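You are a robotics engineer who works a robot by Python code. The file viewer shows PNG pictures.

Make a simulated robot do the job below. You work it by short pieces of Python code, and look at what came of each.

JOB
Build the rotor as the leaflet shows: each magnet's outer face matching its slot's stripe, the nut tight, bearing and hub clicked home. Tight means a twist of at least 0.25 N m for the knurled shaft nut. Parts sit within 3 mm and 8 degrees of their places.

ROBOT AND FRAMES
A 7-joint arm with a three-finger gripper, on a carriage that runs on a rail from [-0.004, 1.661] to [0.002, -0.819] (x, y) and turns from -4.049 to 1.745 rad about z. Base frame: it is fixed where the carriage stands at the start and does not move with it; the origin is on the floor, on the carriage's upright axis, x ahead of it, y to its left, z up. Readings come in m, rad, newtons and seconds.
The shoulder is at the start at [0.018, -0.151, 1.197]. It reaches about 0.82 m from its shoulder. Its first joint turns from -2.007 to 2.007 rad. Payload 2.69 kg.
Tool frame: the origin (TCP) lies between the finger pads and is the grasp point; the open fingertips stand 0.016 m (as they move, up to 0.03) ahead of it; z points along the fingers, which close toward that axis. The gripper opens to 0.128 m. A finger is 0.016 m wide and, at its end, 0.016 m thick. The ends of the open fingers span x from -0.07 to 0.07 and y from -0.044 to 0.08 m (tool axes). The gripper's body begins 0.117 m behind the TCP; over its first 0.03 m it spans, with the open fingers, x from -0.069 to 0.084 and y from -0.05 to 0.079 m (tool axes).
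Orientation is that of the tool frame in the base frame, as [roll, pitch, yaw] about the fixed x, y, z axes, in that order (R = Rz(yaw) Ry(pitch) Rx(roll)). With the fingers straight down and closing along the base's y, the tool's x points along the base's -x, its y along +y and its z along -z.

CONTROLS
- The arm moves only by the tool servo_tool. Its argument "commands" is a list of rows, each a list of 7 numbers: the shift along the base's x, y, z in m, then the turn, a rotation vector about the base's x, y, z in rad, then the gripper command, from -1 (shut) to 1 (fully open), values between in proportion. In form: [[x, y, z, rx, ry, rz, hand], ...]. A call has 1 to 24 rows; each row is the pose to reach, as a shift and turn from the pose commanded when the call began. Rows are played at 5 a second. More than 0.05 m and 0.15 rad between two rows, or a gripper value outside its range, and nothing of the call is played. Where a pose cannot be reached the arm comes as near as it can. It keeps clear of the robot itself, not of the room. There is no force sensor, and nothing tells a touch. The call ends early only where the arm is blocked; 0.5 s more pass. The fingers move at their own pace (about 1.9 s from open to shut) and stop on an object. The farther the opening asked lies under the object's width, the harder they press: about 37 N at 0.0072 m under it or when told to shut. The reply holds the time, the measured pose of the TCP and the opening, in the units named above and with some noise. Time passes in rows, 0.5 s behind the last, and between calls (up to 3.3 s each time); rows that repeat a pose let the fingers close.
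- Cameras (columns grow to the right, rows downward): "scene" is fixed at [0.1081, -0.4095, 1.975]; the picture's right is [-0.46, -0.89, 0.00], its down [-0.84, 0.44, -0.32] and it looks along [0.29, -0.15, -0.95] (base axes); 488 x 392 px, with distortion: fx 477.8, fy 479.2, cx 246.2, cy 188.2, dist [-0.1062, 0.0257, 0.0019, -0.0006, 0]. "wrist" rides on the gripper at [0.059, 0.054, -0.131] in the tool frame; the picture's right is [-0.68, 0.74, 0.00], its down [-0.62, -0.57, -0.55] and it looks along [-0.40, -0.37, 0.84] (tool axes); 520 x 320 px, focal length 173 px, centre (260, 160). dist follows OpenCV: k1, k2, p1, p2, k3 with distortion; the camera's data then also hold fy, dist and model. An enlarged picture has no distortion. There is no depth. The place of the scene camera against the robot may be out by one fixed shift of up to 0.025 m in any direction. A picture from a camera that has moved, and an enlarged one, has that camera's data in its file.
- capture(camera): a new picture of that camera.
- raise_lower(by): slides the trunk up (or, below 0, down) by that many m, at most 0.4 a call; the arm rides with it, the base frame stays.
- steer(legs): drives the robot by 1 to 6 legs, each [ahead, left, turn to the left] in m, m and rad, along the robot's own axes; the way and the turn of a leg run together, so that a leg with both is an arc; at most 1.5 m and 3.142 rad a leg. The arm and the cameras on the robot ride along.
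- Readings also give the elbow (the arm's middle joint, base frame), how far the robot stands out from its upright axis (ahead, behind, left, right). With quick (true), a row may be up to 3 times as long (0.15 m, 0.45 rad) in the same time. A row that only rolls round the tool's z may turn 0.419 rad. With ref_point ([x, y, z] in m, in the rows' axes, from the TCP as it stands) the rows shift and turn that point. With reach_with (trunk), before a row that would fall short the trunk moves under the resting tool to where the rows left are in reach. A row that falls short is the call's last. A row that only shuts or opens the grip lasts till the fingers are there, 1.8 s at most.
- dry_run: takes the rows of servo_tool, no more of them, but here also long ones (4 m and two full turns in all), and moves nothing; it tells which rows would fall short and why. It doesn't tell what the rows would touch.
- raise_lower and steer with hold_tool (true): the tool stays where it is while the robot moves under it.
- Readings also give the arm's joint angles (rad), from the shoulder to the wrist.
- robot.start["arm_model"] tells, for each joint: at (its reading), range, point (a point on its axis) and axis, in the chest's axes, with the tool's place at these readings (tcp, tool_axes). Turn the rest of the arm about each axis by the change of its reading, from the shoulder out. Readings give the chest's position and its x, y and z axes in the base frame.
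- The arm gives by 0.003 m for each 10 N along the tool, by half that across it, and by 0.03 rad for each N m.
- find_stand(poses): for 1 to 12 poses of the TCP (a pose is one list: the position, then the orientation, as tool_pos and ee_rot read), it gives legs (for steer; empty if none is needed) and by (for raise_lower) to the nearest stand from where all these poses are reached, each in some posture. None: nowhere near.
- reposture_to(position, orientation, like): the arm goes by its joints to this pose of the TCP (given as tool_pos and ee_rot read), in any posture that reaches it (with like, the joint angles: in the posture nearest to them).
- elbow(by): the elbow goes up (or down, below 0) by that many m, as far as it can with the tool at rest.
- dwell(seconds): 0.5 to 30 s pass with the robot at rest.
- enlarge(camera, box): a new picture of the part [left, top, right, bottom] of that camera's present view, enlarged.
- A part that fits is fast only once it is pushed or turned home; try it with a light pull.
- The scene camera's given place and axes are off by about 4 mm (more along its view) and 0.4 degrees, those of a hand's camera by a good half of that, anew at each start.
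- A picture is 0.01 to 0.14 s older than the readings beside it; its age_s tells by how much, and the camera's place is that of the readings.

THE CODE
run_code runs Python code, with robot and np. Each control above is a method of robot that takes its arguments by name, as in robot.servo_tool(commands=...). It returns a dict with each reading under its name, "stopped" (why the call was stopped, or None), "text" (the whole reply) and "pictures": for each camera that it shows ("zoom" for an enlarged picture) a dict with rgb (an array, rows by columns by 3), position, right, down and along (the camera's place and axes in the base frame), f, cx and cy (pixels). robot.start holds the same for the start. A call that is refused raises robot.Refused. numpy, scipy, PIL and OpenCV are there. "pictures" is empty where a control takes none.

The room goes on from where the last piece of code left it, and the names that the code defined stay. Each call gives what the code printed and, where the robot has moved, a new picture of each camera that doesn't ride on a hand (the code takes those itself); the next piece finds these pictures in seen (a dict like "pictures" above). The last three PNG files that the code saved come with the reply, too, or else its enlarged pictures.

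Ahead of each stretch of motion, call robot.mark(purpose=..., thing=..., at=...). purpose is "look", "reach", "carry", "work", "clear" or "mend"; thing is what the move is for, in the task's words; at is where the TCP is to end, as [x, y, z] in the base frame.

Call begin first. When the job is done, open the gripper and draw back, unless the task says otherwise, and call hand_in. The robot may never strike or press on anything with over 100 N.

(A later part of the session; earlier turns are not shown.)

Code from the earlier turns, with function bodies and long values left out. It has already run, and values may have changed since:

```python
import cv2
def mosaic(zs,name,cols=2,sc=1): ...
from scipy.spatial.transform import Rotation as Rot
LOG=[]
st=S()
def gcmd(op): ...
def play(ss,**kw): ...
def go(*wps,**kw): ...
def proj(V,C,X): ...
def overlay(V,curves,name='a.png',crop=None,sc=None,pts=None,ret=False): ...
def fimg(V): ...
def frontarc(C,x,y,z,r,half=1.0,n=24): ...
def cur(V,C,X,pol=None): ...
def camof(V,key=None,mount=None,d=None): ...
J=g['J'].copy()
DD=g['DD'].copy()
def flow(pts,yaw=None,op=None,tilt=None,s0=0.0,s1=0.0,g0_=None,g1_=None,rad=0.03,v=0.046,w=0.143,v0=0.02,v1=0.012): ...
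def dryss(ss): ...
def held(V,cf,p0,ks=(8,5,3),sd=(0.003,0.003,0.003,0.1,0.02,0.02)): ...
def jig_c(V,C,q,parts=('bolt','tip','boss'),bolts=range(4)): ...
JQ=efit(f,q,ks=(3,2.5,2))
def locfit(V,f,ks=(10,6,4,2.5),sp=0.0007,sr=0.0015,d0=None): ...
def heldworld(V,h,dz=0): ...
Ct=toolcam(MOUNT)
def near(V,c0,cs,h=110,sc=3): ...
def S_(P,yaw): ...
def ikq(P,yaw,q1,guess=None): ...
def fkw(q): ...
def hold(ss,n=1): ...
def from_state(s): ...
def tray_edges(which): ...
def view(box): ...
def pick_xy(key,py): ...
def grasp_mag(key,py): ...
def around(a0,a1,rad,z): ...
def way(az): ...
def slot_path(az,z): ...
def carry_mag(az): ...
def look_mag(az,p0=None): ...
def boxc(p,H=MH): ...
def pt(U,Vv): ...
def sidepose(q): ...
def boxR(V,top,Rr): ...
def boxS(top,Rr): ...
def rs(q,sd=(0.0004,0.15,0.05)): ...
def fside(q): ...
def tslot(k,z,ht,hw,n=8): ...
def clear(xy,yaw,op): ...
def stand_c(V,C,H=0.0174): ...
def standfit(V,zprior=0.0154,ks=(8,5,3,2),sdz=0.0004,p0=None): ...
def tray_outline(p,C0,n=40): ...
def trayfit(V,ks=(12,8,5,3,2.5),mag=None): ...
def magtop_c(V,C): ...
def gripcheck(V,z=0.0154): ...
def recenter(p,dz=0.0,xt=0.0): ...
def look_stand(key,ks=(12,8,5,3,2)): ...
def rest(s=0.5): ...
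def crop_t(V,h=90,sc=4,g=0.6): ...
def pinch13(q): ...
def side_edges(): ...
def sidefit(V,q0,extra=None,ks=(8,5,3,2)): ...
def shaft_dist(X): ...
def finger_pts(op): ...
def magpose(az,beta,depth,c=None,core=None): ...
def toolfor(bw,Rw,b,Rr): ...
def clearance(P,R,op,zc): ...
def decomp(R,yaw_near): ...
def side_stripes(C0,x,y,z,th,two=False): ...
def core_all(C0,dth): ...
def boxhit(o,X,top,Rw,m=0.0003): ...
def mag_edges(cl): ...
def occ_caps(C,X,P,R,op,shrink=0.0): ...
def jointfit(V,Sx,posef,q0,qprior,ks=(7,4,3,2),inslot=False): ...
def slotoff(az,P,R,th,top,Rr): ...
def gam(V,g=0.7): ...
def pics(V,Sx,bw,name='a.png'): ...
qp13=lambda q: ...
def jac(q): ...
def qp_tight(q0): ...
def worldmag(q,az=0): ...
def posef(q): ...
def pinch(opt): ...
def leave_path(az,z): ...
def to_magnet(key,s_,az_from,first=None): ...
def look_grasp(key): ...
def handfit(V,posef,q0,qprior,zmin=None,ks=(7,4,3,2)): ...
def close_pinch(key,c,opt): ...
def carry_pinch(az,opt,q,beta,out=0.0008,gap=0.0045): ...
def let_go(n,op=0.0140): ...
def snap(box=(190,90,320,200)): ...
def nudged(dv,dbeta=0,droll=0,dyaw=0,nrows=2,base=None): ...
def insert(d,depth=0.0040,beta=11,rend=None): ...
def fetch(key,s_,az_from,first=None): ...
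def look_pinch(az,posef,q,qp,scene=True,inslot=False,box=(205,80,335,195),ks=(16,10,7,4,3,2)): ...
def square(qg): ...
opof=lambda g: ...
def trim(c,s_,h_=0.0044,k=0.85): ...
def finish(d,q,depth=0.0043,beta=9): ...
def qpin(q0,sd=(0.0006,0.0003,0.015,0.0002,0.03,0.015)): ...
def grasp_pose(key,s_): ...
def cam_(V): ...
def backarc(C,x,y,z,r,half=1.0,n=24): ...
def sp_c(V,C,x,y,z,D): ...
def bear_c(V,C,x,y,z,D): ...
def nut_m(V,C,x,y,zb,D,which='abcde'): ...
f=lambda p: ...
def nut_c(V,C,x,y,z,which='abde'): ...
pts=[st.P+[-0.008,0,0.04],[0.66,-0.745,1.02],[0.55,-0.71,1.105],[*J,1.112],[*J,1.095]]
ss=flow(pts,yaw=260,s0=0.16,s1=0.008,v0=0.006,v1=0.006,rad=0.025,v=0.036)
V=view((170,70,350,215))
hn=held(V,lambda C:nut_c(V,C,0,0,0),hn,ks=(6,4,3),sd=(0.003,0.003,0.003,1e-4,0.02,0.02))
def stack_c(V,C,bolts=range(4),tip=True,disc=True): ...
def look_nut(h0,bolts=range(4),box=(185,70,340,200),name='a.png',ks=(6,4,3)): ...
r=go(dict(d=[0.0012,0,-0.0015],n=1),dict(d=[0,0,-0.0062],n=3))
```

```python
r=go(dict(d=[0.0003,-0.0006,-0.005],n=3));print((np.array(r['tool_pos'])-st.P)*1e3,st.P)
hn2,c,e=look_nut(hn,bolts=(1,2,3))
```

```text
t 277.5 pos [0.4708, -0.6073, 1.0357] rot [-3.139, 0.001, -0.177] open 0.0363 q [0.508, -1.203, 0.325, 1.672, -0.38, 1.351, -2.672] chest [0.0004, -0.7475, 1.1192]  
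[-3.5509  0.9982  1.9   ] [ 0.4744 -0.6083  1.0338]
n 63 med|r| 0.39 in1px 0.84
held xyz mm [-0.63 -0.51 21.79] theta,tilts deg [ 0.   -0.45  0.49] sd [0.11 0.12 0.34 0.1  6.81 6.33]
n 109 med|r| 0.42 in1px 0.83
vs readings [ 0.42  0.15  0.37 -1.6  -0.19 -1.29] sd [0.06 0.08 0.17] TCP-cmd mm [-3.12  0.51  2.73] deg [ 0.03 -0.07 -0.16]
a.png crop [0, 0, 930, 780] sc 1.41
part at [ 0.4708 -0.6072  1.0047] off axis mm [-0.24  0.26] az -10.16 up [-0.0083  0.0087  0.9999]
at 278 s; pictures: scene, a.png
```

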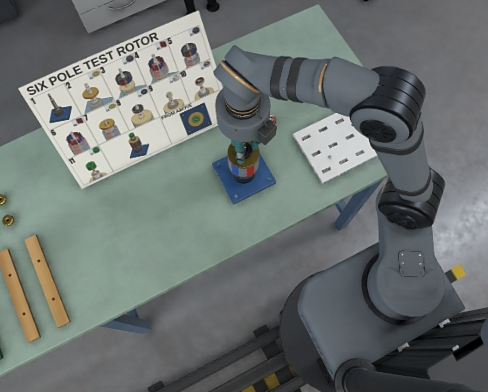

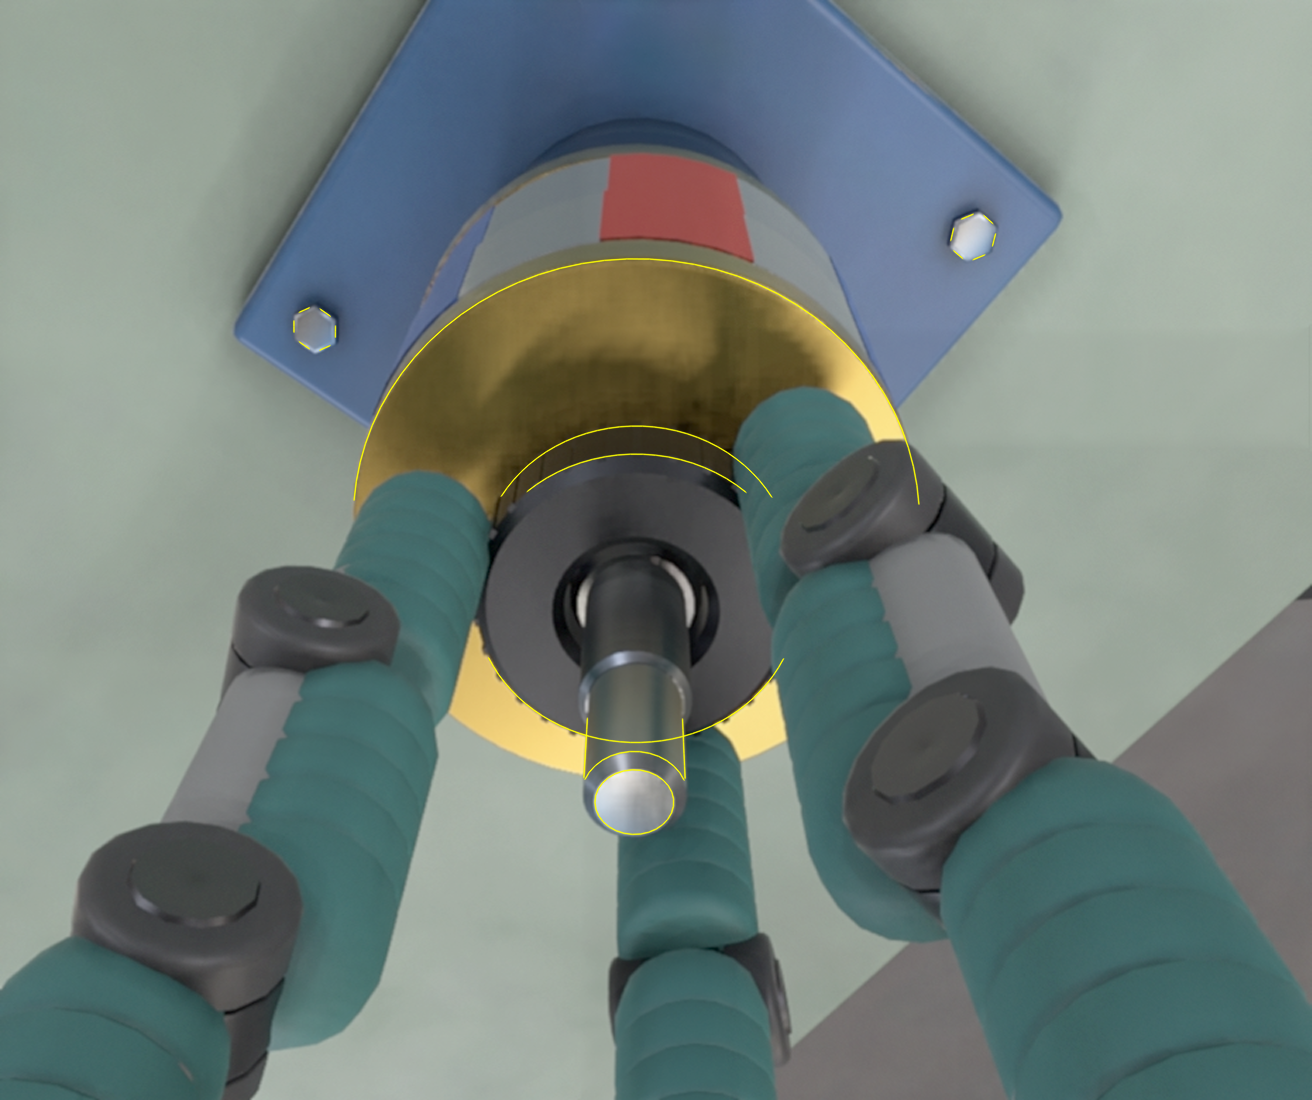

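```python
def turn_states(deg,dz=0.0,step=23.0,ease=True):
    a=abs(deg);w_=[]
    n_=int(np.ceil(a/step+(0.9 if ease else 0)));w_=np.ones(n_)
    if ease and n_>2: w_[0]=0.55;w_[-1]=0.55
    f_=np.cumsum(w_)/w_.sum()
    return [np.r_[st.P+[0,0,dz*x],st.yaw+deg*x,st.g,st.tilt] for x in f_]
robot.mark(purpose='work',thing='knurled shaft nut',at=[*J,1.030])
Vref=look_nut.V
try: r=play(turn_states(-150,-0.0004))
except robot.Refused as ex:
    print('refused',ex);r=play(turn_states(-150,0))
rest();print((np.array(r['tool_pos'])-st.P)*1e3,st.P)
hn2,c,e=look_nut(hn)
```

```text
t 279.5 pos [0.4718, -0.6069, 1.0361] rot [-3.141, 0.001, -2.79] open 0.0363 q [0.457, -1.141, 0.297, 1.707, -0.379, 1.34, -0.061] chest [0.001, -0.7481, 1.1176]  
t 280.0 pos [0.4718, -0.6069, 1.0361] rot [3.141, 0.001, -2.794] open 0.0363 q [0.457, -1.141, 0.297, 1.709, -0.379, 1.34, -0.061] chest [0.001, -0.7481, 1.1176]  
[-2.5509  1.3982  2.7   ] [ 0.4744 -0.6083  1.0334]
n 51 med|r| 0.26 in1px 0.76
held xyz mm [-0.64 -0.51 21.59] theta,tilts deg [ 0.   -0.57  0.39] sd [0.12 0.13 0.36 0.1  6.86 6.31]
n 108 med|r| 0.34 in1px 0.80
vs readings [-1.94 -0.78  1.15 -1.65 -1.02  0.21] sd [0.07 0.05 0.16] TCP-cmd mm [-4.6   1.31  3.86] deg [-0.08 -0.18  0.02]
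a.png crop [0, 0, 930, 780] sc 1.41
part at [ 0.4705 -0.6072  1.0057] off axis mm [-0.52  0.28] az -159.97 up [ 0.0067 -0.0057  1.    ]
at 280 s; pictures: scene, a.png
```

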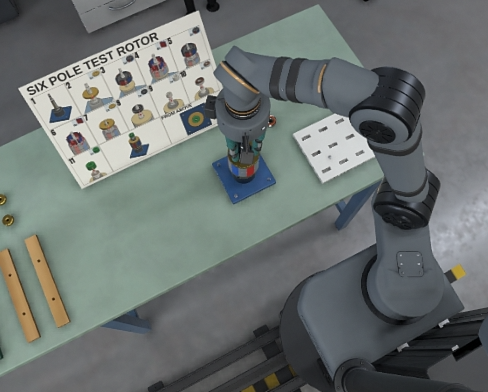

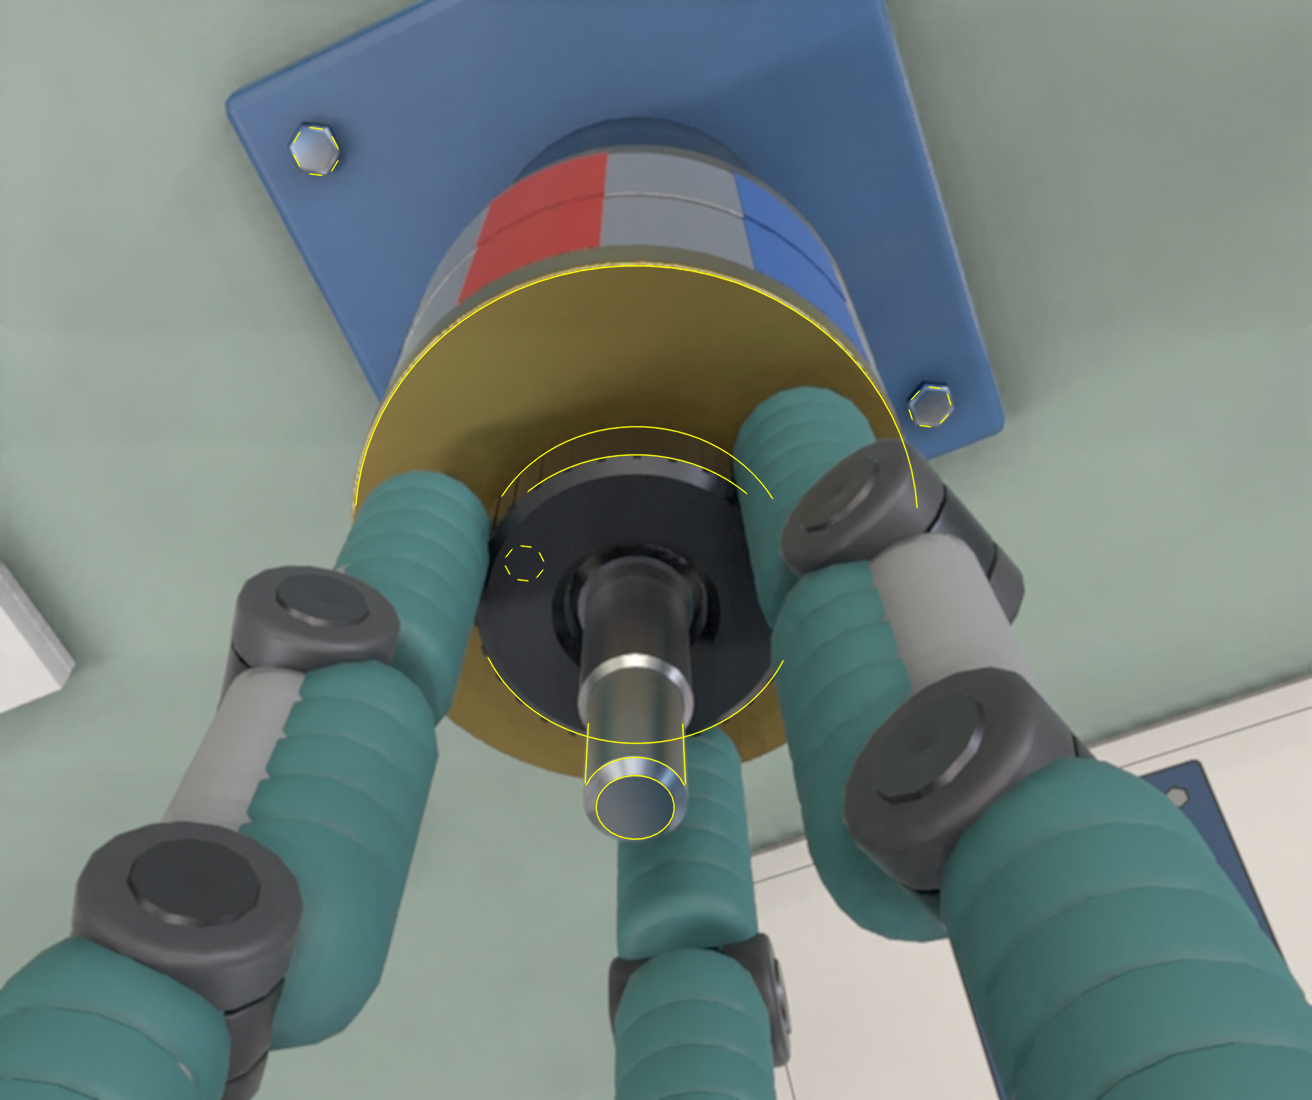

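```python
Va=look_nut.V
ss=turn_states(-170,0);dryss(ss);r=play(ss);rest();print((np.array(r['tool_pos'])-st.P)*1e3,st.P,LOG[-1]["joints allow a turn about the tool's z of"])
hn2,c,e=look_nut(hn);Vb=look_nut.V
```

```text
t 282.2 pos [0.4706, -0.6075, 1.0351] rot [3.142, -0.002, 0.526] open 0.0363 q [0.454, -1.138, 0.295, 1.714, -0.375, 1.333, 2.906] chest [0.0012, -0.748, 1.1181]  
t 282.7 pos [0.4706, -0.6075, 1.0351] rot [3.142, -0.002, 0.526] open 0.0363 q [0.454, -1.138, 0.295, 1.714, -0.375, 1.333, 2.908] chest [0.0012, -0.7481, 1.1181]  
Traceback (most recent call last):
  File "code173", line 2, in <module>
    ss=turn_states(-170,0);dryss(ss);r=play(ss);rest();print((np.array(r['tool_pos'])-st.P)*1e3,st.P,LOG[-1]["joints allow a turn about the tool's z of"])
                                                                                                     ~~~~~~~^^^^^^^^^^^^^^^^^^^^^^^^^^^^^^^^^^^^^^^^^^^^^
KeyError: "joints allow a turn about the tool's z of"
at 283 s; pictures: scene
```

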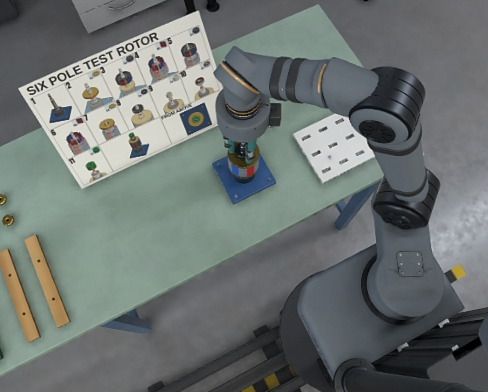

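```python
print((np.array(r['tool_pos'])-st.P)*1e3,st.P)
hn2,c,e=look_nut(hn);Vb=look_nut.V
def toolcrop(V,sc=2.2):
    c0=proj(V,Ct,[0,0,0.018])[0];return near(gam(V,0.55),c0,[],h=150,sc=sc)[:650,:650]
mosaic([toolcrop(x) for x in (Vref,Va,Vb)],'b.png',3)
```

```text
[-3.7509  0.7982  1.7   ] [ 0.4744 -0.6083  1.0334]
n 61 med|r| 0.41 in1px 0.89
held xyz mm [-0.6  -0.54 21.71] theta,tilts deg [ 0.   -0.43  0.39] sd [0.12 0.14 0.36 0.1  6.66 6.69]
n 102 med|r| 0.37 in1px 0.80
vs readings [ 0.6   0.28 -0.2  -1.3  -1.16 -1.16] sd [0.1  0.04 0.19] TCP-cmd mm [-3.05  0.74  1.61] deg [ 0.03 -0.14  0.11]
a.png crop [0, 0, 930, 780] sc 1.41
part at [ 0.4707 -0.6074  1.0033] off axis mm [-0.36  0.09] az 30.12 up [-0.0122  0.0027  0.9999]
at 283 s; pictures: a.png, b.png
```

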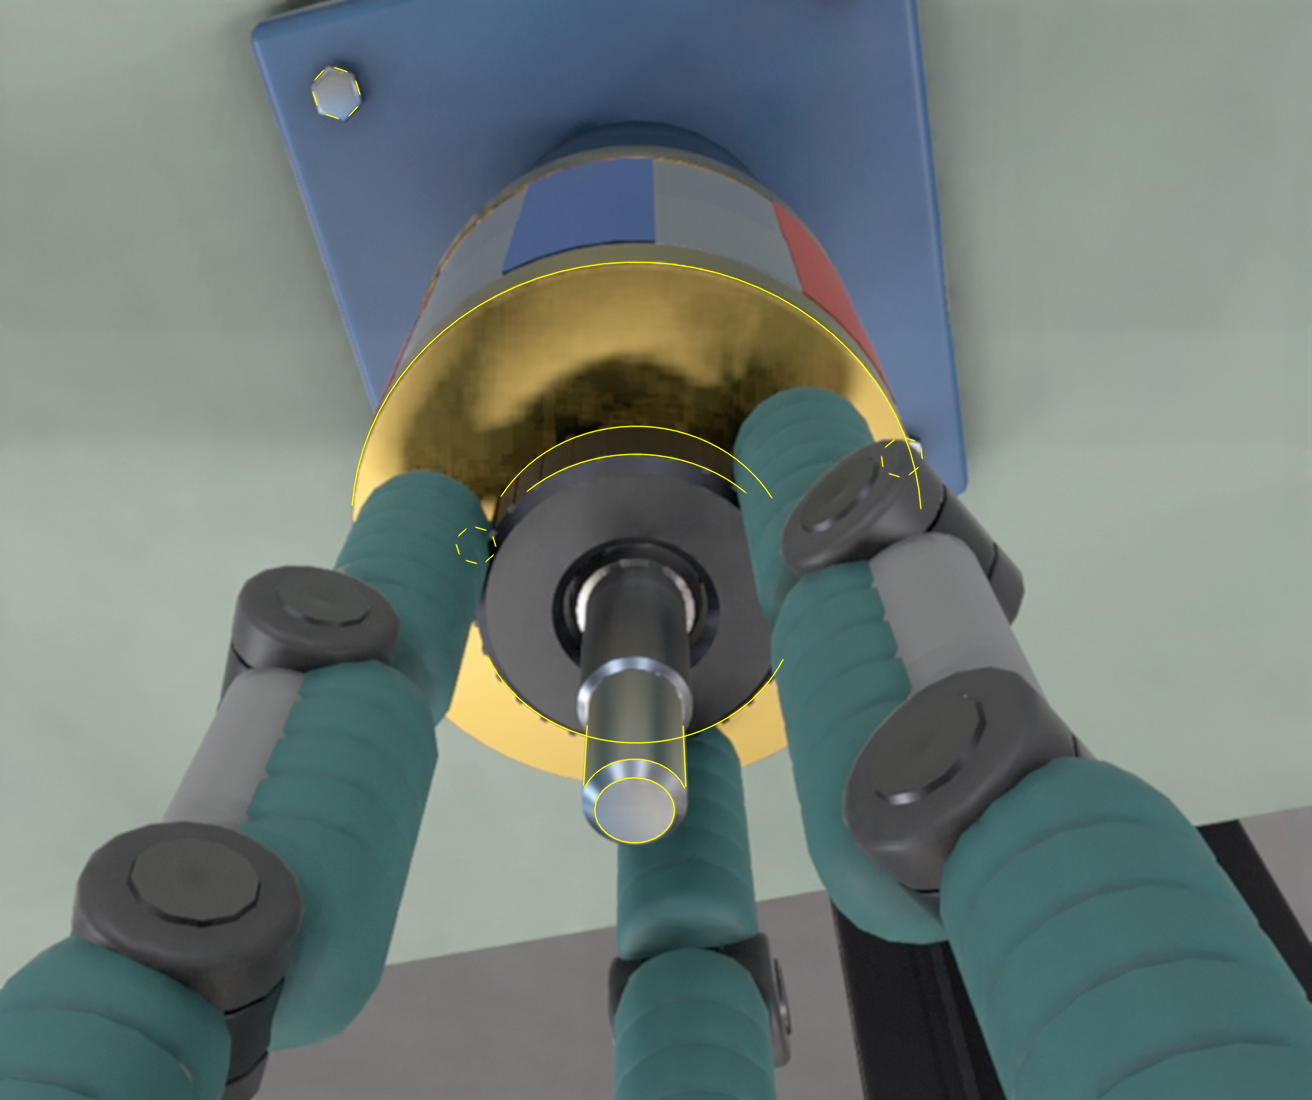

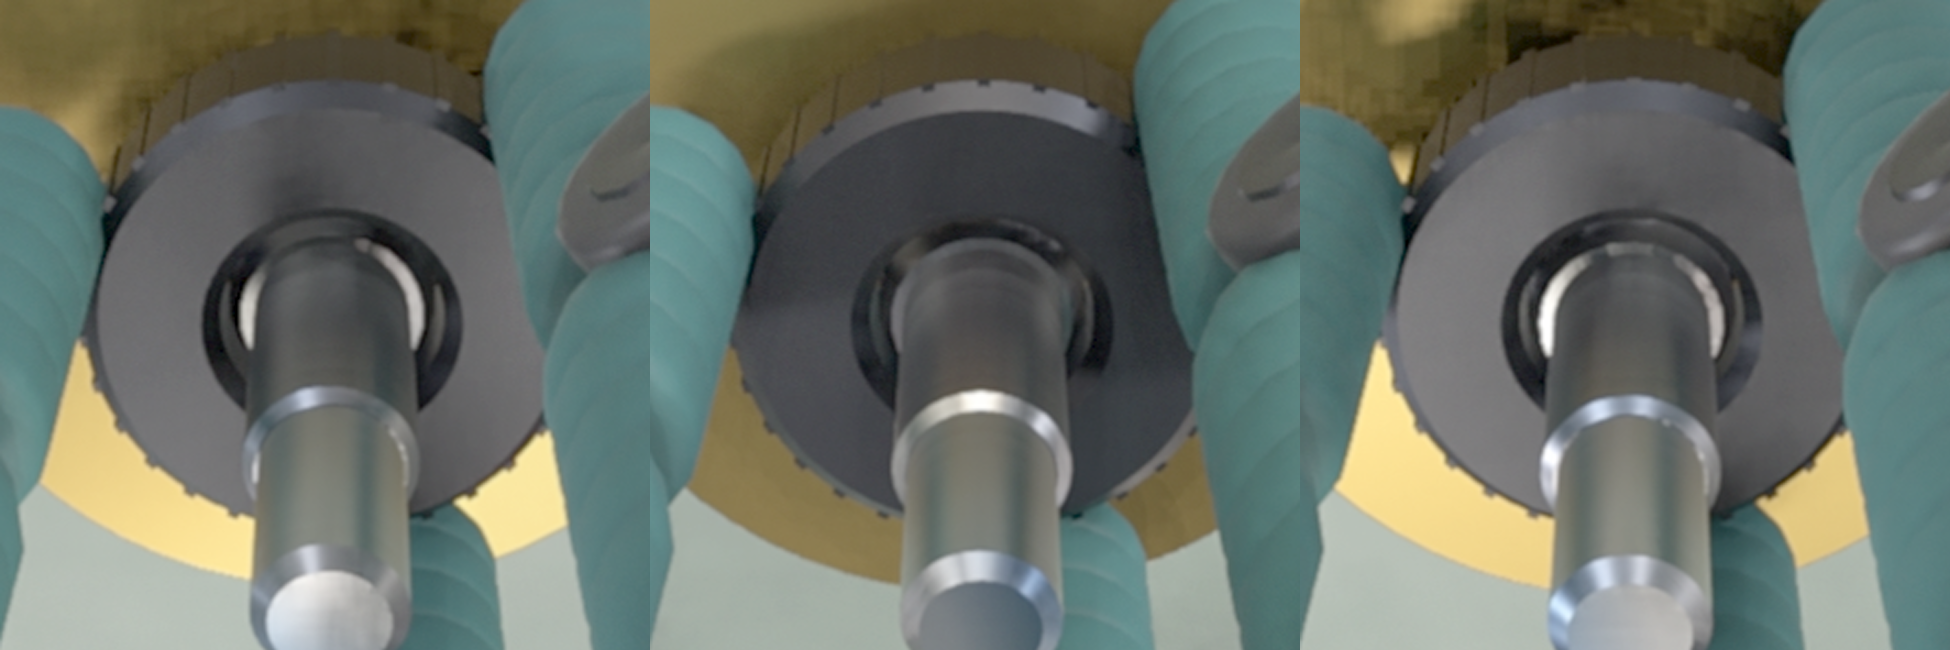

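```python
def stroke(dz_back,deg=332,top=272,dxy=(0,0),grip=0.030,pitch=0.0015):
    ss=[np.r_[st.P,st.yaw,gcmd(0.047),st.tilt]]
    with from_state(ss[-1]):
        tb=turn_states(top-st.yaw,dz_back);n_=len(tb)
        for i,s_ in enumerate(tb): s_[:2]+=np.array(dxy)*(i+1)/n_
    ss+=tb;ss+=[np.r_[ss[-1][:4],gcmd(grip),st.tilt]]
    r=play(ss);assert 0.034<r['opening']<0.0395,r['opening']
    stroke.V=view((215,100,305,185))
    if deg:
        r=play(turn_states(-deg,-pitch*deg/360));print('TCP-cmd',((np.array(r['tool_pos'])-st.P)*1e3).round(1),'yaw lag deg %.2f'%np.degrees(Rot.from_matrix(Rot.from_euler('xyz',r['ee_rot']).as_matrix()@st.R.T).as_rotvec()[2]))
stroke(0.0010,dxy=(-0.0004,0.0005))
hn2,c,e=look_nut(hn);Vc=look_nut.V
mosaic([toolcrop(x) for x in (Vb,stroke.V,Vc)],'b.png',3)
```

```text
t 287.6 pos [0.4717, -0.6082, 1.0347] rot [-3.137, -0.003, 0.032] open 0.0363 q [0.499, -1.189, 0.314, 1.681, -0.379, 1.351, -2.883] chest [0.0013, -0.7482, 1.1151]  
t 291.2 pos [0.4714, -0.6072, 1.0323] rot [3.138, -0.002, 0.524] open 0.0363 q [0.417, -1.098, 0.281, 1.747, -0.372, 1.311, 2.915] chest [0.0018, -0.747, 1.1182]  
TCP-cmd [-2.6  0.6 -0.7] yaw lag deg 0.02
n 61 med|r| 0.34 in1px 0.89
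held xyz mm [-0.59 -0.68 20.83] theta,tilts deg [ 0.   -0.32  0.25] sd [0.12 0.14 0.37 0.1  6.65 6.43]
n 98 med|r| 0.39 in1px 0.80
vs readings [ 0.07 -0.4  -0.27 -1.04 -0.01 -0.98] sd [0.11 0.04 0.2 ] TCP-cmd mm [-2.6   0.19 -0.27] deg [-0.13 -0.18 -0.  ]
a.png crop [0, 0, 930, 780] sc 1.41
part at [ 0.4707 -0.6074  1.0019] off axis mm [-0.39  0.09] az 30.0 up [-0.0097  0.0049  0.9999]
at 291 s; pictures: scene, a.png, b.png
```

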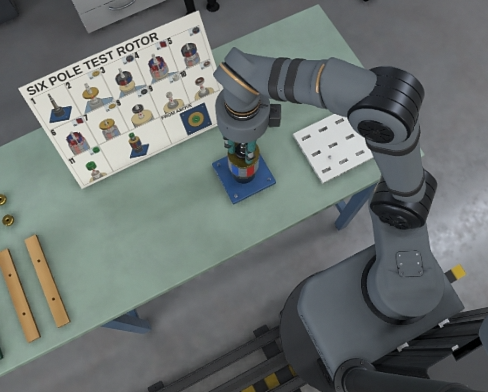

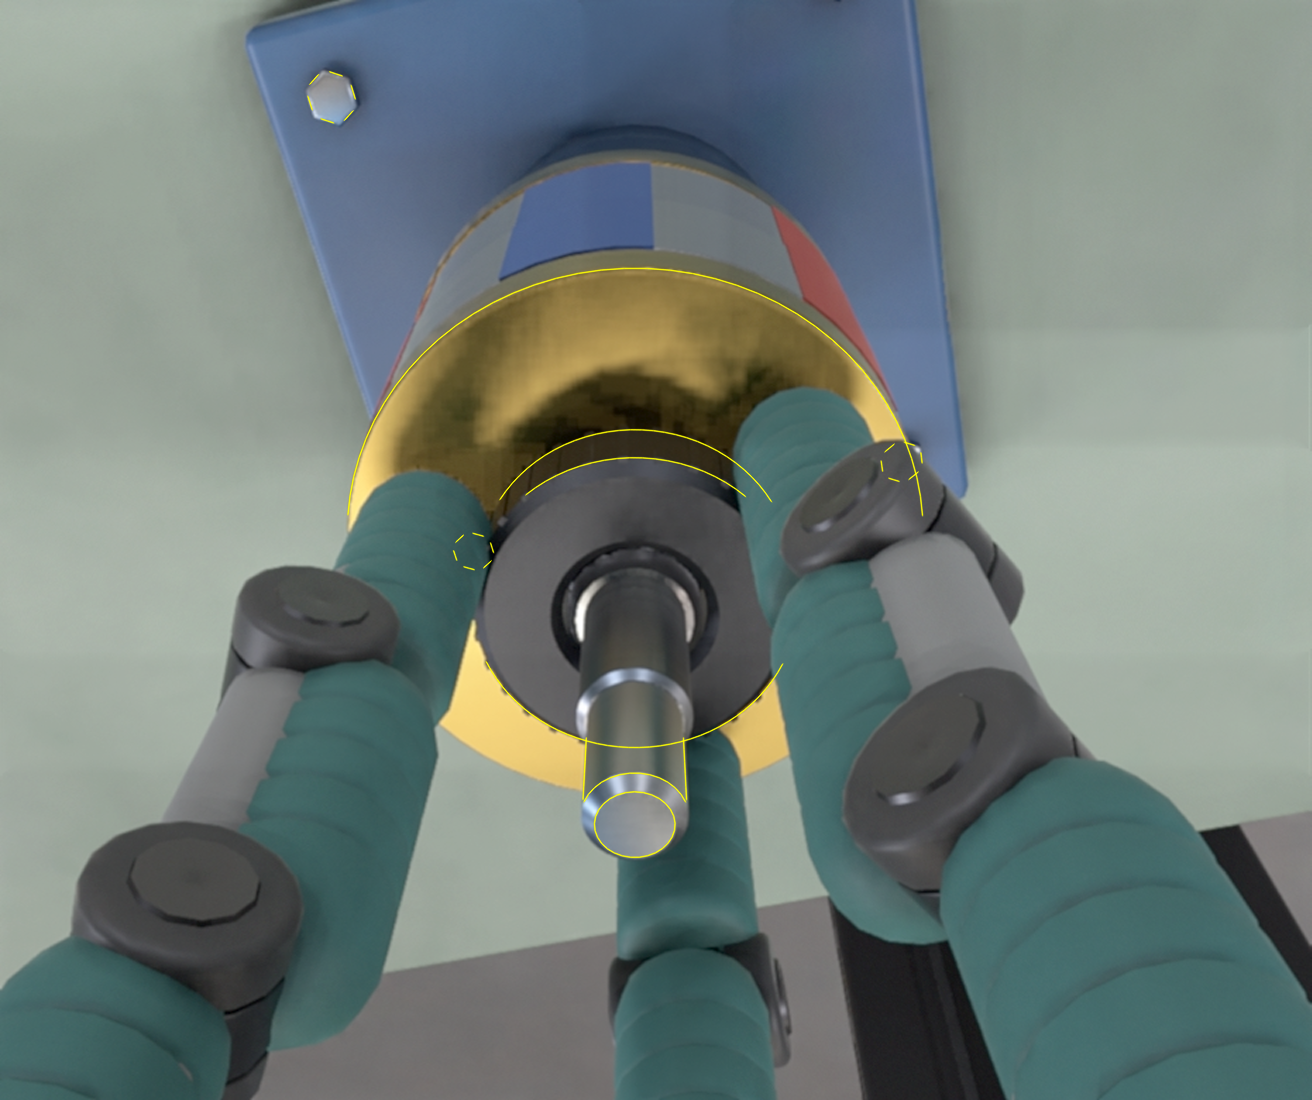

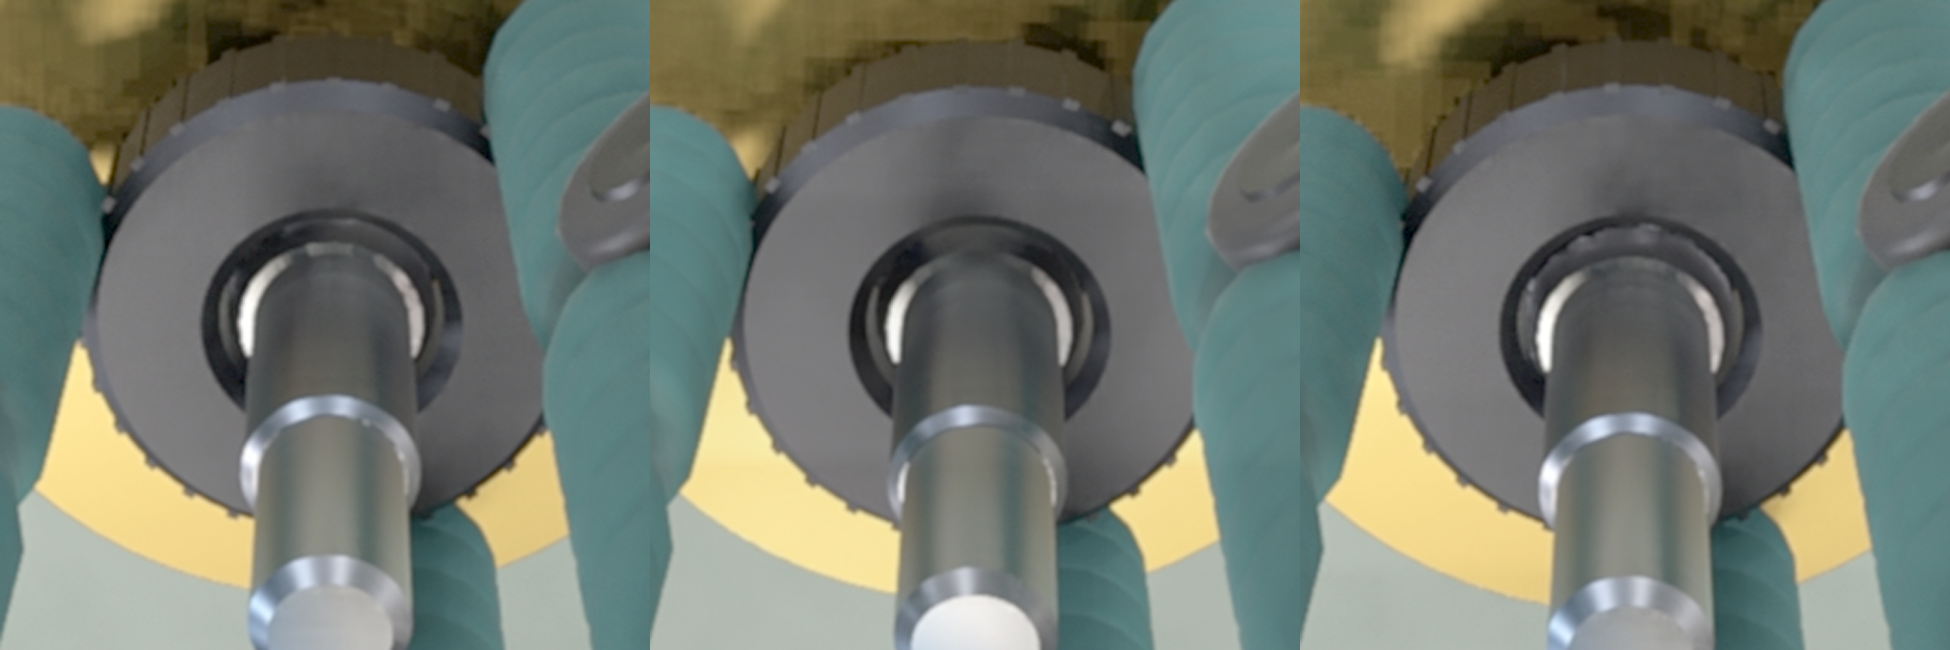

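```python
stroke(0.0009)
hn2,c,e=look_nut(hn);Vd=look_nut.V
mosaic([toolcrop(x) for x in (Vc,stroke.V,Vd)],'b.png',3)
```

```text
t 296.3 pos [0.4715, -0.6079, 1.0343] rot [3.139, -0.002, 0.039] open 0.0363 q [0.482, -1.171, 0.312, 1.695, -0.379, 1.342, -2.887] chest [0.0011, -0.7465, 1.1171]  
t 299.9 pos [0.4711, -0.6087, 1.0334] rot [3.139, 0.001, 0.519] open 0.0363 q [0.443, -1.127, 0.295, 1.731, -0.374, 1.316, 2.92] chest [0.0002, -0.7469, 1.119]  
TCP-cmd [-2.9 -0.9  0.9] yaw lag deg -0.26
n 59 med|r| 0.34 in1px 0.92
held xyz mm [-0.61 -0.61 21.6 ] theta,tilts deg [ 0.   -0.31  0.29] sd [0.12 0.13 0.37 0.1  6.84 6.42]
n 98 med|r| 0.34 in1px 0.80
vs readings [ 0.52  1.75 -0.45  0.57 -0.26  0.34] sd [0.1  0.04 0.18] TCP-cmd mm [-2.64  0.23 -0.4 ] deg [-0.15 -0.08 -0.2 ]
a.png crop [0, 0, 930, 780] sc 1.41
part at [ 0.4706 -0.6074  1.0005] off axis mm [-0.45  0.06] az 29.8 up [-0.0085  0.0047  1.    ]
at 300 s; pictures: scene, a.png, b.png
```

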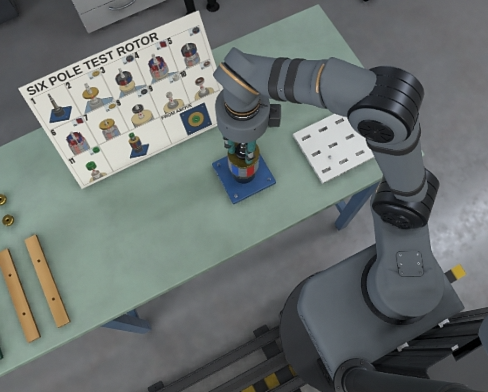

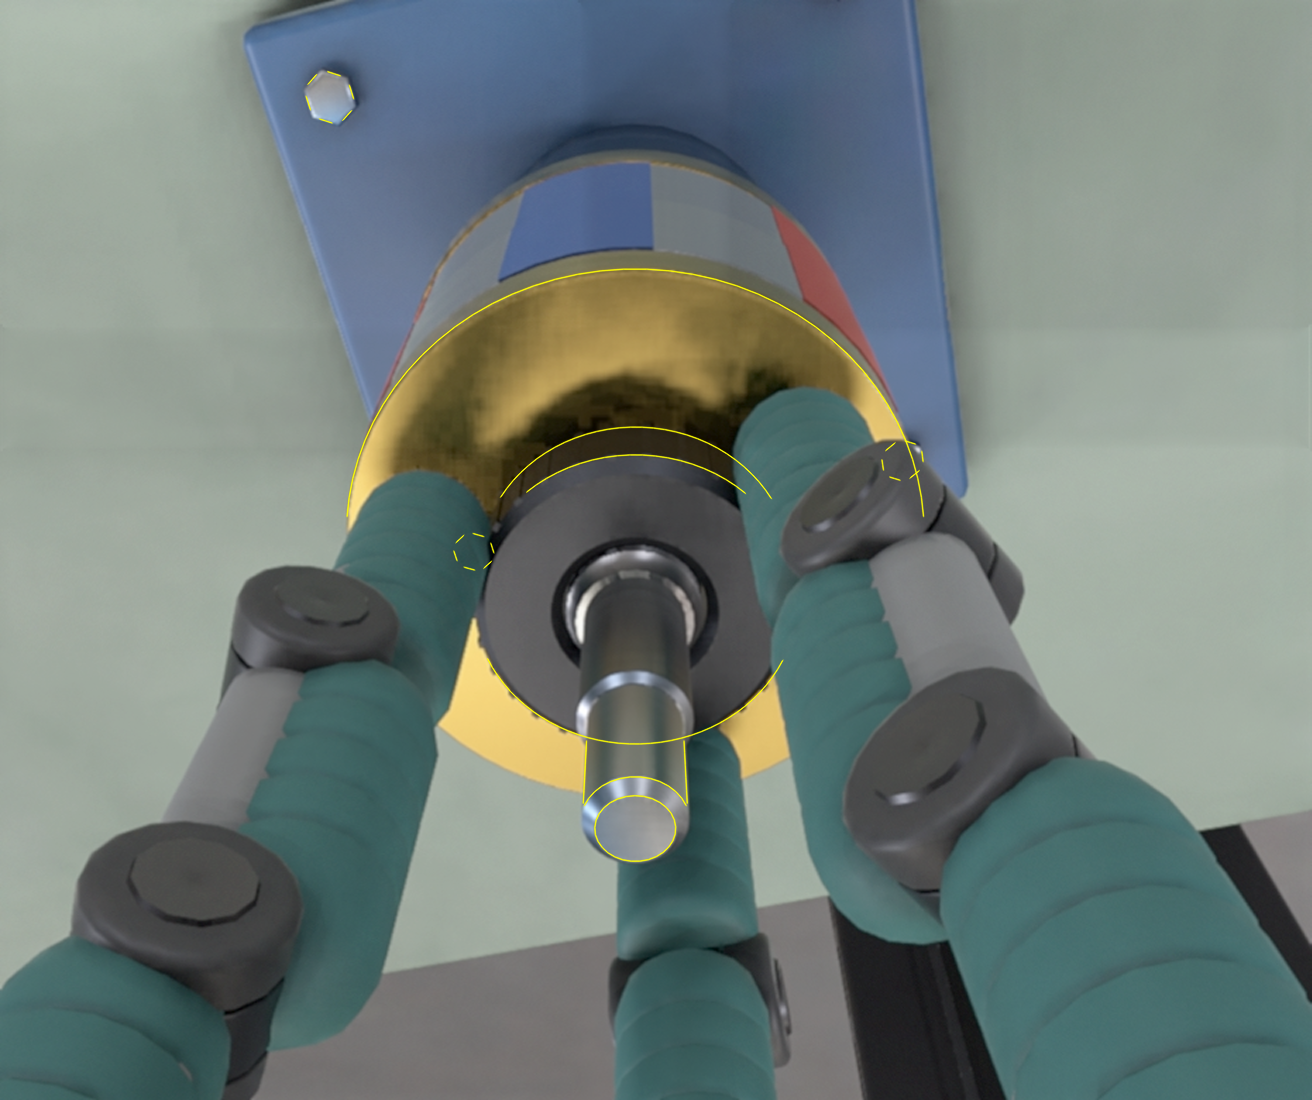

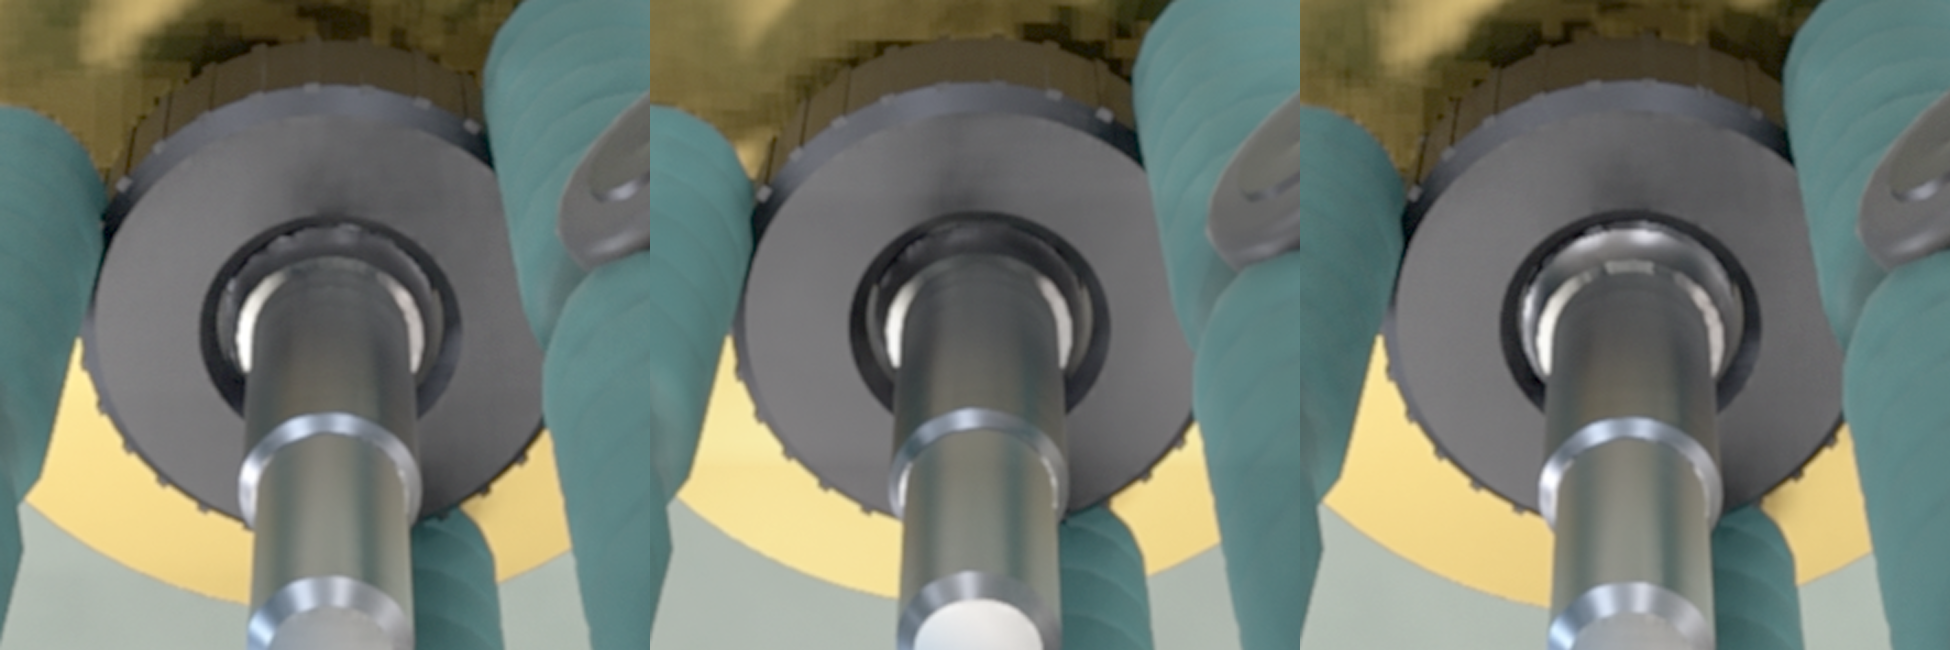

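```python
stroke(0.0003,grip=0.0335)
hn2,c,e=look_nut(hn);Ve=look_nut.V
mosaic([toolcrop(x) for x in (Vd,stroke.V,Ve)],'b.png',3)
```

```text
t 304.4 pos [0.4711, -0.6087, 1.0332] rot [3.141, 0.001, 0.038] open 0.0368 q [0.524, -1.222, 0.333, 1.665, -0.384, 1.353, -2.88] chest [0.0003, -0.7461, 1.1173]  
t 308.4 pos [0.4721, -0.6077, 1.0308] rot [3.141, 0.001, 0.522] open 0.0368 q [0.408, -1.084, 0.278, 1.754, -0.37, 1.309, 2.916] chest [0.0003, -0.7463, 1.117]  
TCP-cmd [-1.9  0.1 -0.7] yaw lag deg -0.09
n 60 med|r| 0.34 in1px 0.85
held xyz mm [-0.64 -0.63 21.7 ] theta,tilts deg [ 0.   -0.38  0.21] sd [0.11 0.13 0.35 0.1  6.66 6.32]
n 101 med|r| 0.42 in1px 0.72
vs readings [ 0.55  0.46 -0.06 -1.1  -1.07 -1.18] sd [0.11 0.04 0.21] TCP-cmd mm [-2.52  0.22 -0.57] deg [-0.13 -0.07 -0.2 ]
a.png crop [0, 0, 930, 780] sc 1.41
part at [ 0.4707 -0.6075  0.9992] off axis mm [-0.38  0.04] az 29.8 up [-0.0076  0.0063  1.    ]
at 308 s; pictures: scene, a.png, b.png
```

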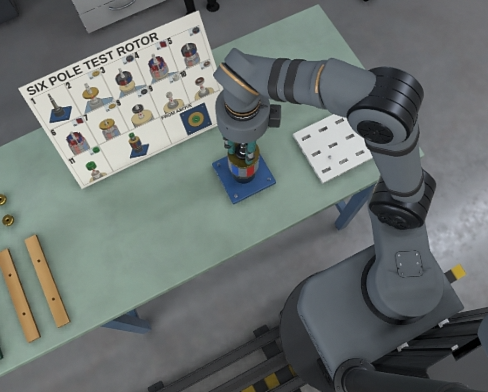

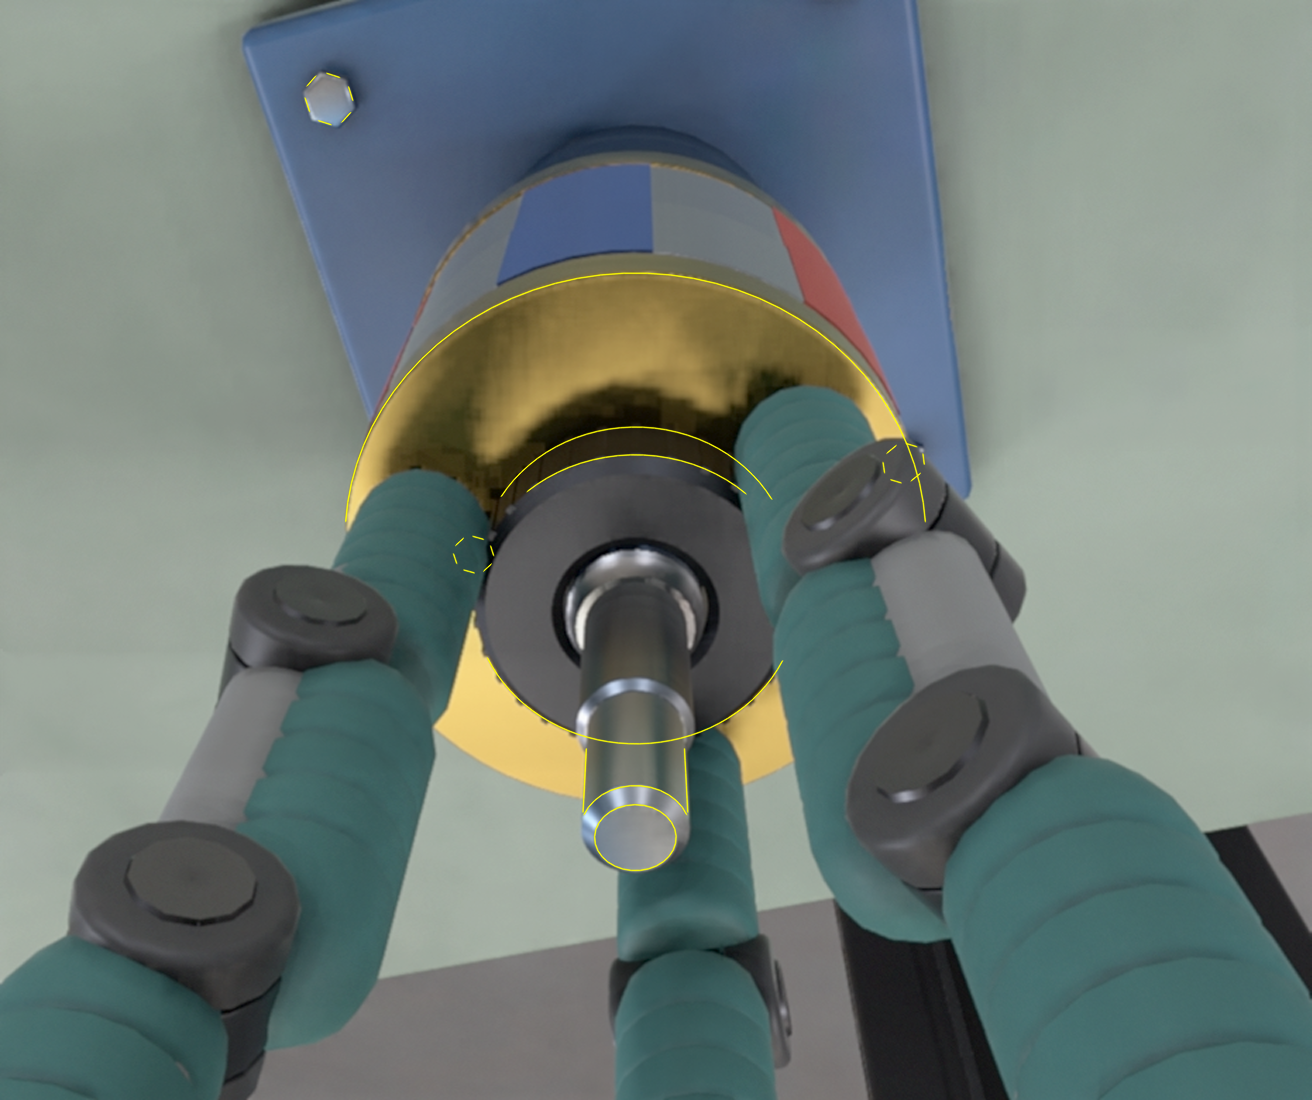

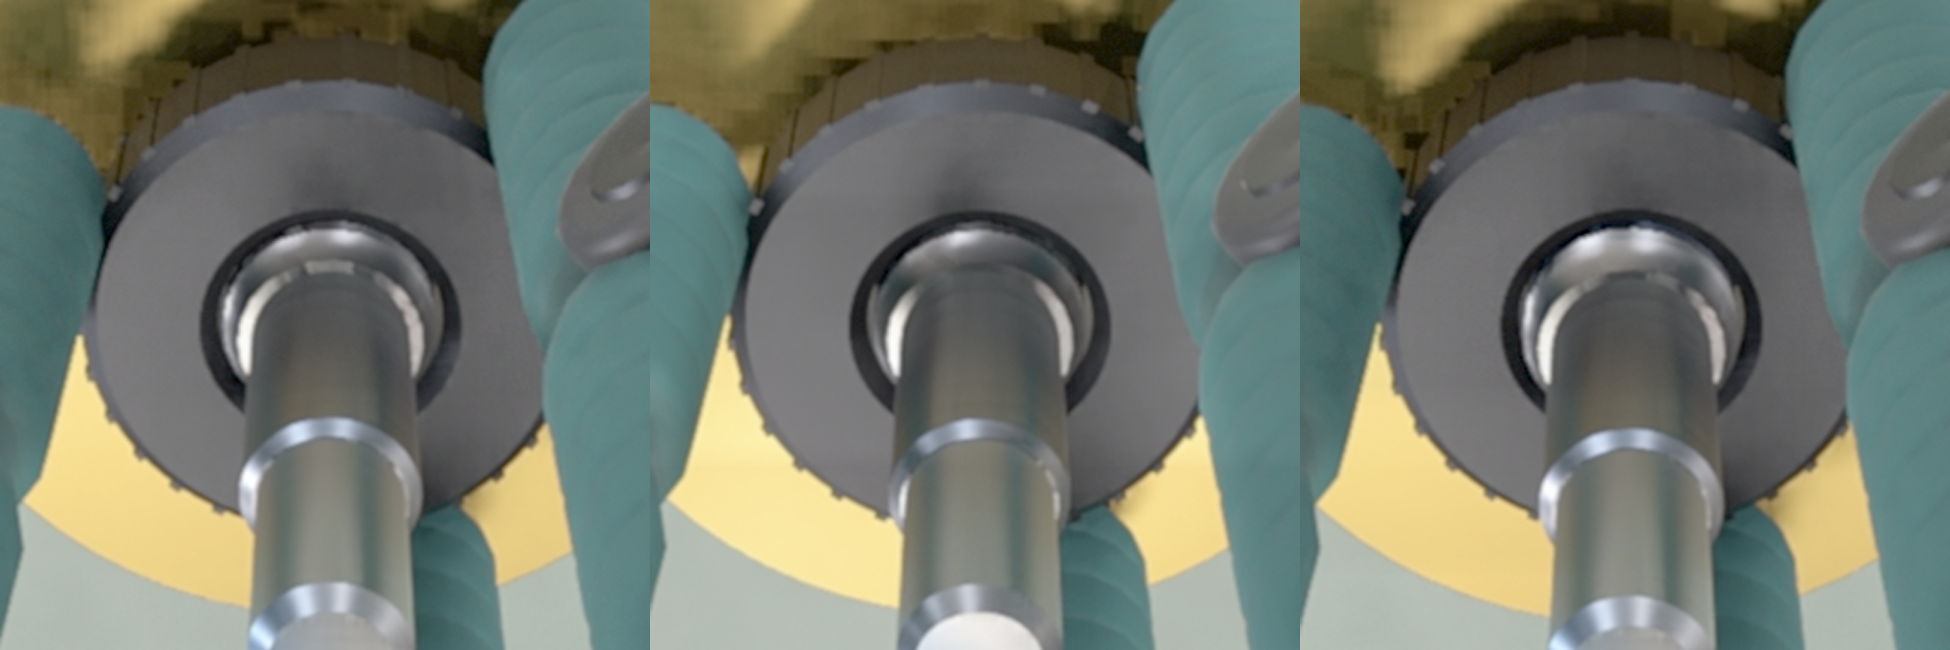

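```python
def ribphase(V,h=None,N=30):
    h=hn2 if h is None else h
    a0=np.arctan2(Ct[0][1]-h[1],Ct[0][0]-h[0]);tot=0;im=fimg(V).mean(2) if fimg(V).ndim==3 else fimg(V)
    out=[]
    for lo,hi in ((np.pi+0.45,np.pi+1.25),(np.pi-1.0,np.pi-0.35)):
        a=a0+np.linspace(lo,hi,200);v=0
        for rr in (0.0193,0.0195):
            X=np.c_[h[0]+rr*np.cos(a),h[1]+rr*np.sin(a),np.full(len(a),h[2])];uv=proj(V,Ct,X)
            v=v+cv2.remap(im.astype(np.float32),(uv[:,0]-0.5).astype(np.float32)[None],(uv[:,1]-0.5).astype(np.float32)[None],cv2.INTER_LINEAR)[0]
        v=v-np.polyval(np.polyfit(a,v,3),a);z=(-v*np.hanning(len(a))*np.exp(1j*N*a)).sum();out.append(z)
    return [round(float(np.degrees(np.angle(z))/N%(360/N)),2) for z in out],[round(abs(z)) for z in out]
for VV in (Vb,Vc,Vd,stroke.V,Ve): print(ribphase(VV))
def lag(): 
    L=LOG[-1];return np.degrees(Rot.from_matrix(Rot.from_euler('xyz',L['ee_rot']).as_matrix()@st.R.T).as_rotvec()[2])
stroke(0.0003,deg=0,top=215,grip=0.0335);V0=stroke.V;print('start',ribphase(V0),lag())
play(turn_states(-100,-0.0003,step=18));V=view((215,100,305,185));print(ribphase(V),'lag',lag())
mosaic([toolcrop(x) for x in (V0,V)],'b.png',2)
```

```text
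([6.84, 6.67], [1223, 744])
([1.81, 3.85], [1079, 1380])
([10.46, 11.32], [1703, 1191])
([6.78, 8.58], [1995, 1102])
([6.39, 7.0], [1648, 1378])
t 313.6 pos [0.4708, -0.607, 1.0319] rot [3.142, -0.001, -0.96] open 0.0371 q [0.489, -1.18, 0.314, 1.696, -0.377, 1.335, -1.883] chest [0.0027, -0.7467, 1.1177]  
start ([8.11, 2.87], [17, 291]) -0.003936662560360101
t 315.4 pos [0.4712, -0.6068, 1.0314] rot [-3.141, -0.004, -2.706] open 0.0371 q [0.469, -1.159, 0.311, 1.7, -0.379, 1.339, -0.141] chest [0.0014, -0.7462, 1.116]  
([6.61, 7.38], [19, 255]) lag -0.04231139155567289
at 315 s; pictures: scene, b.png
```

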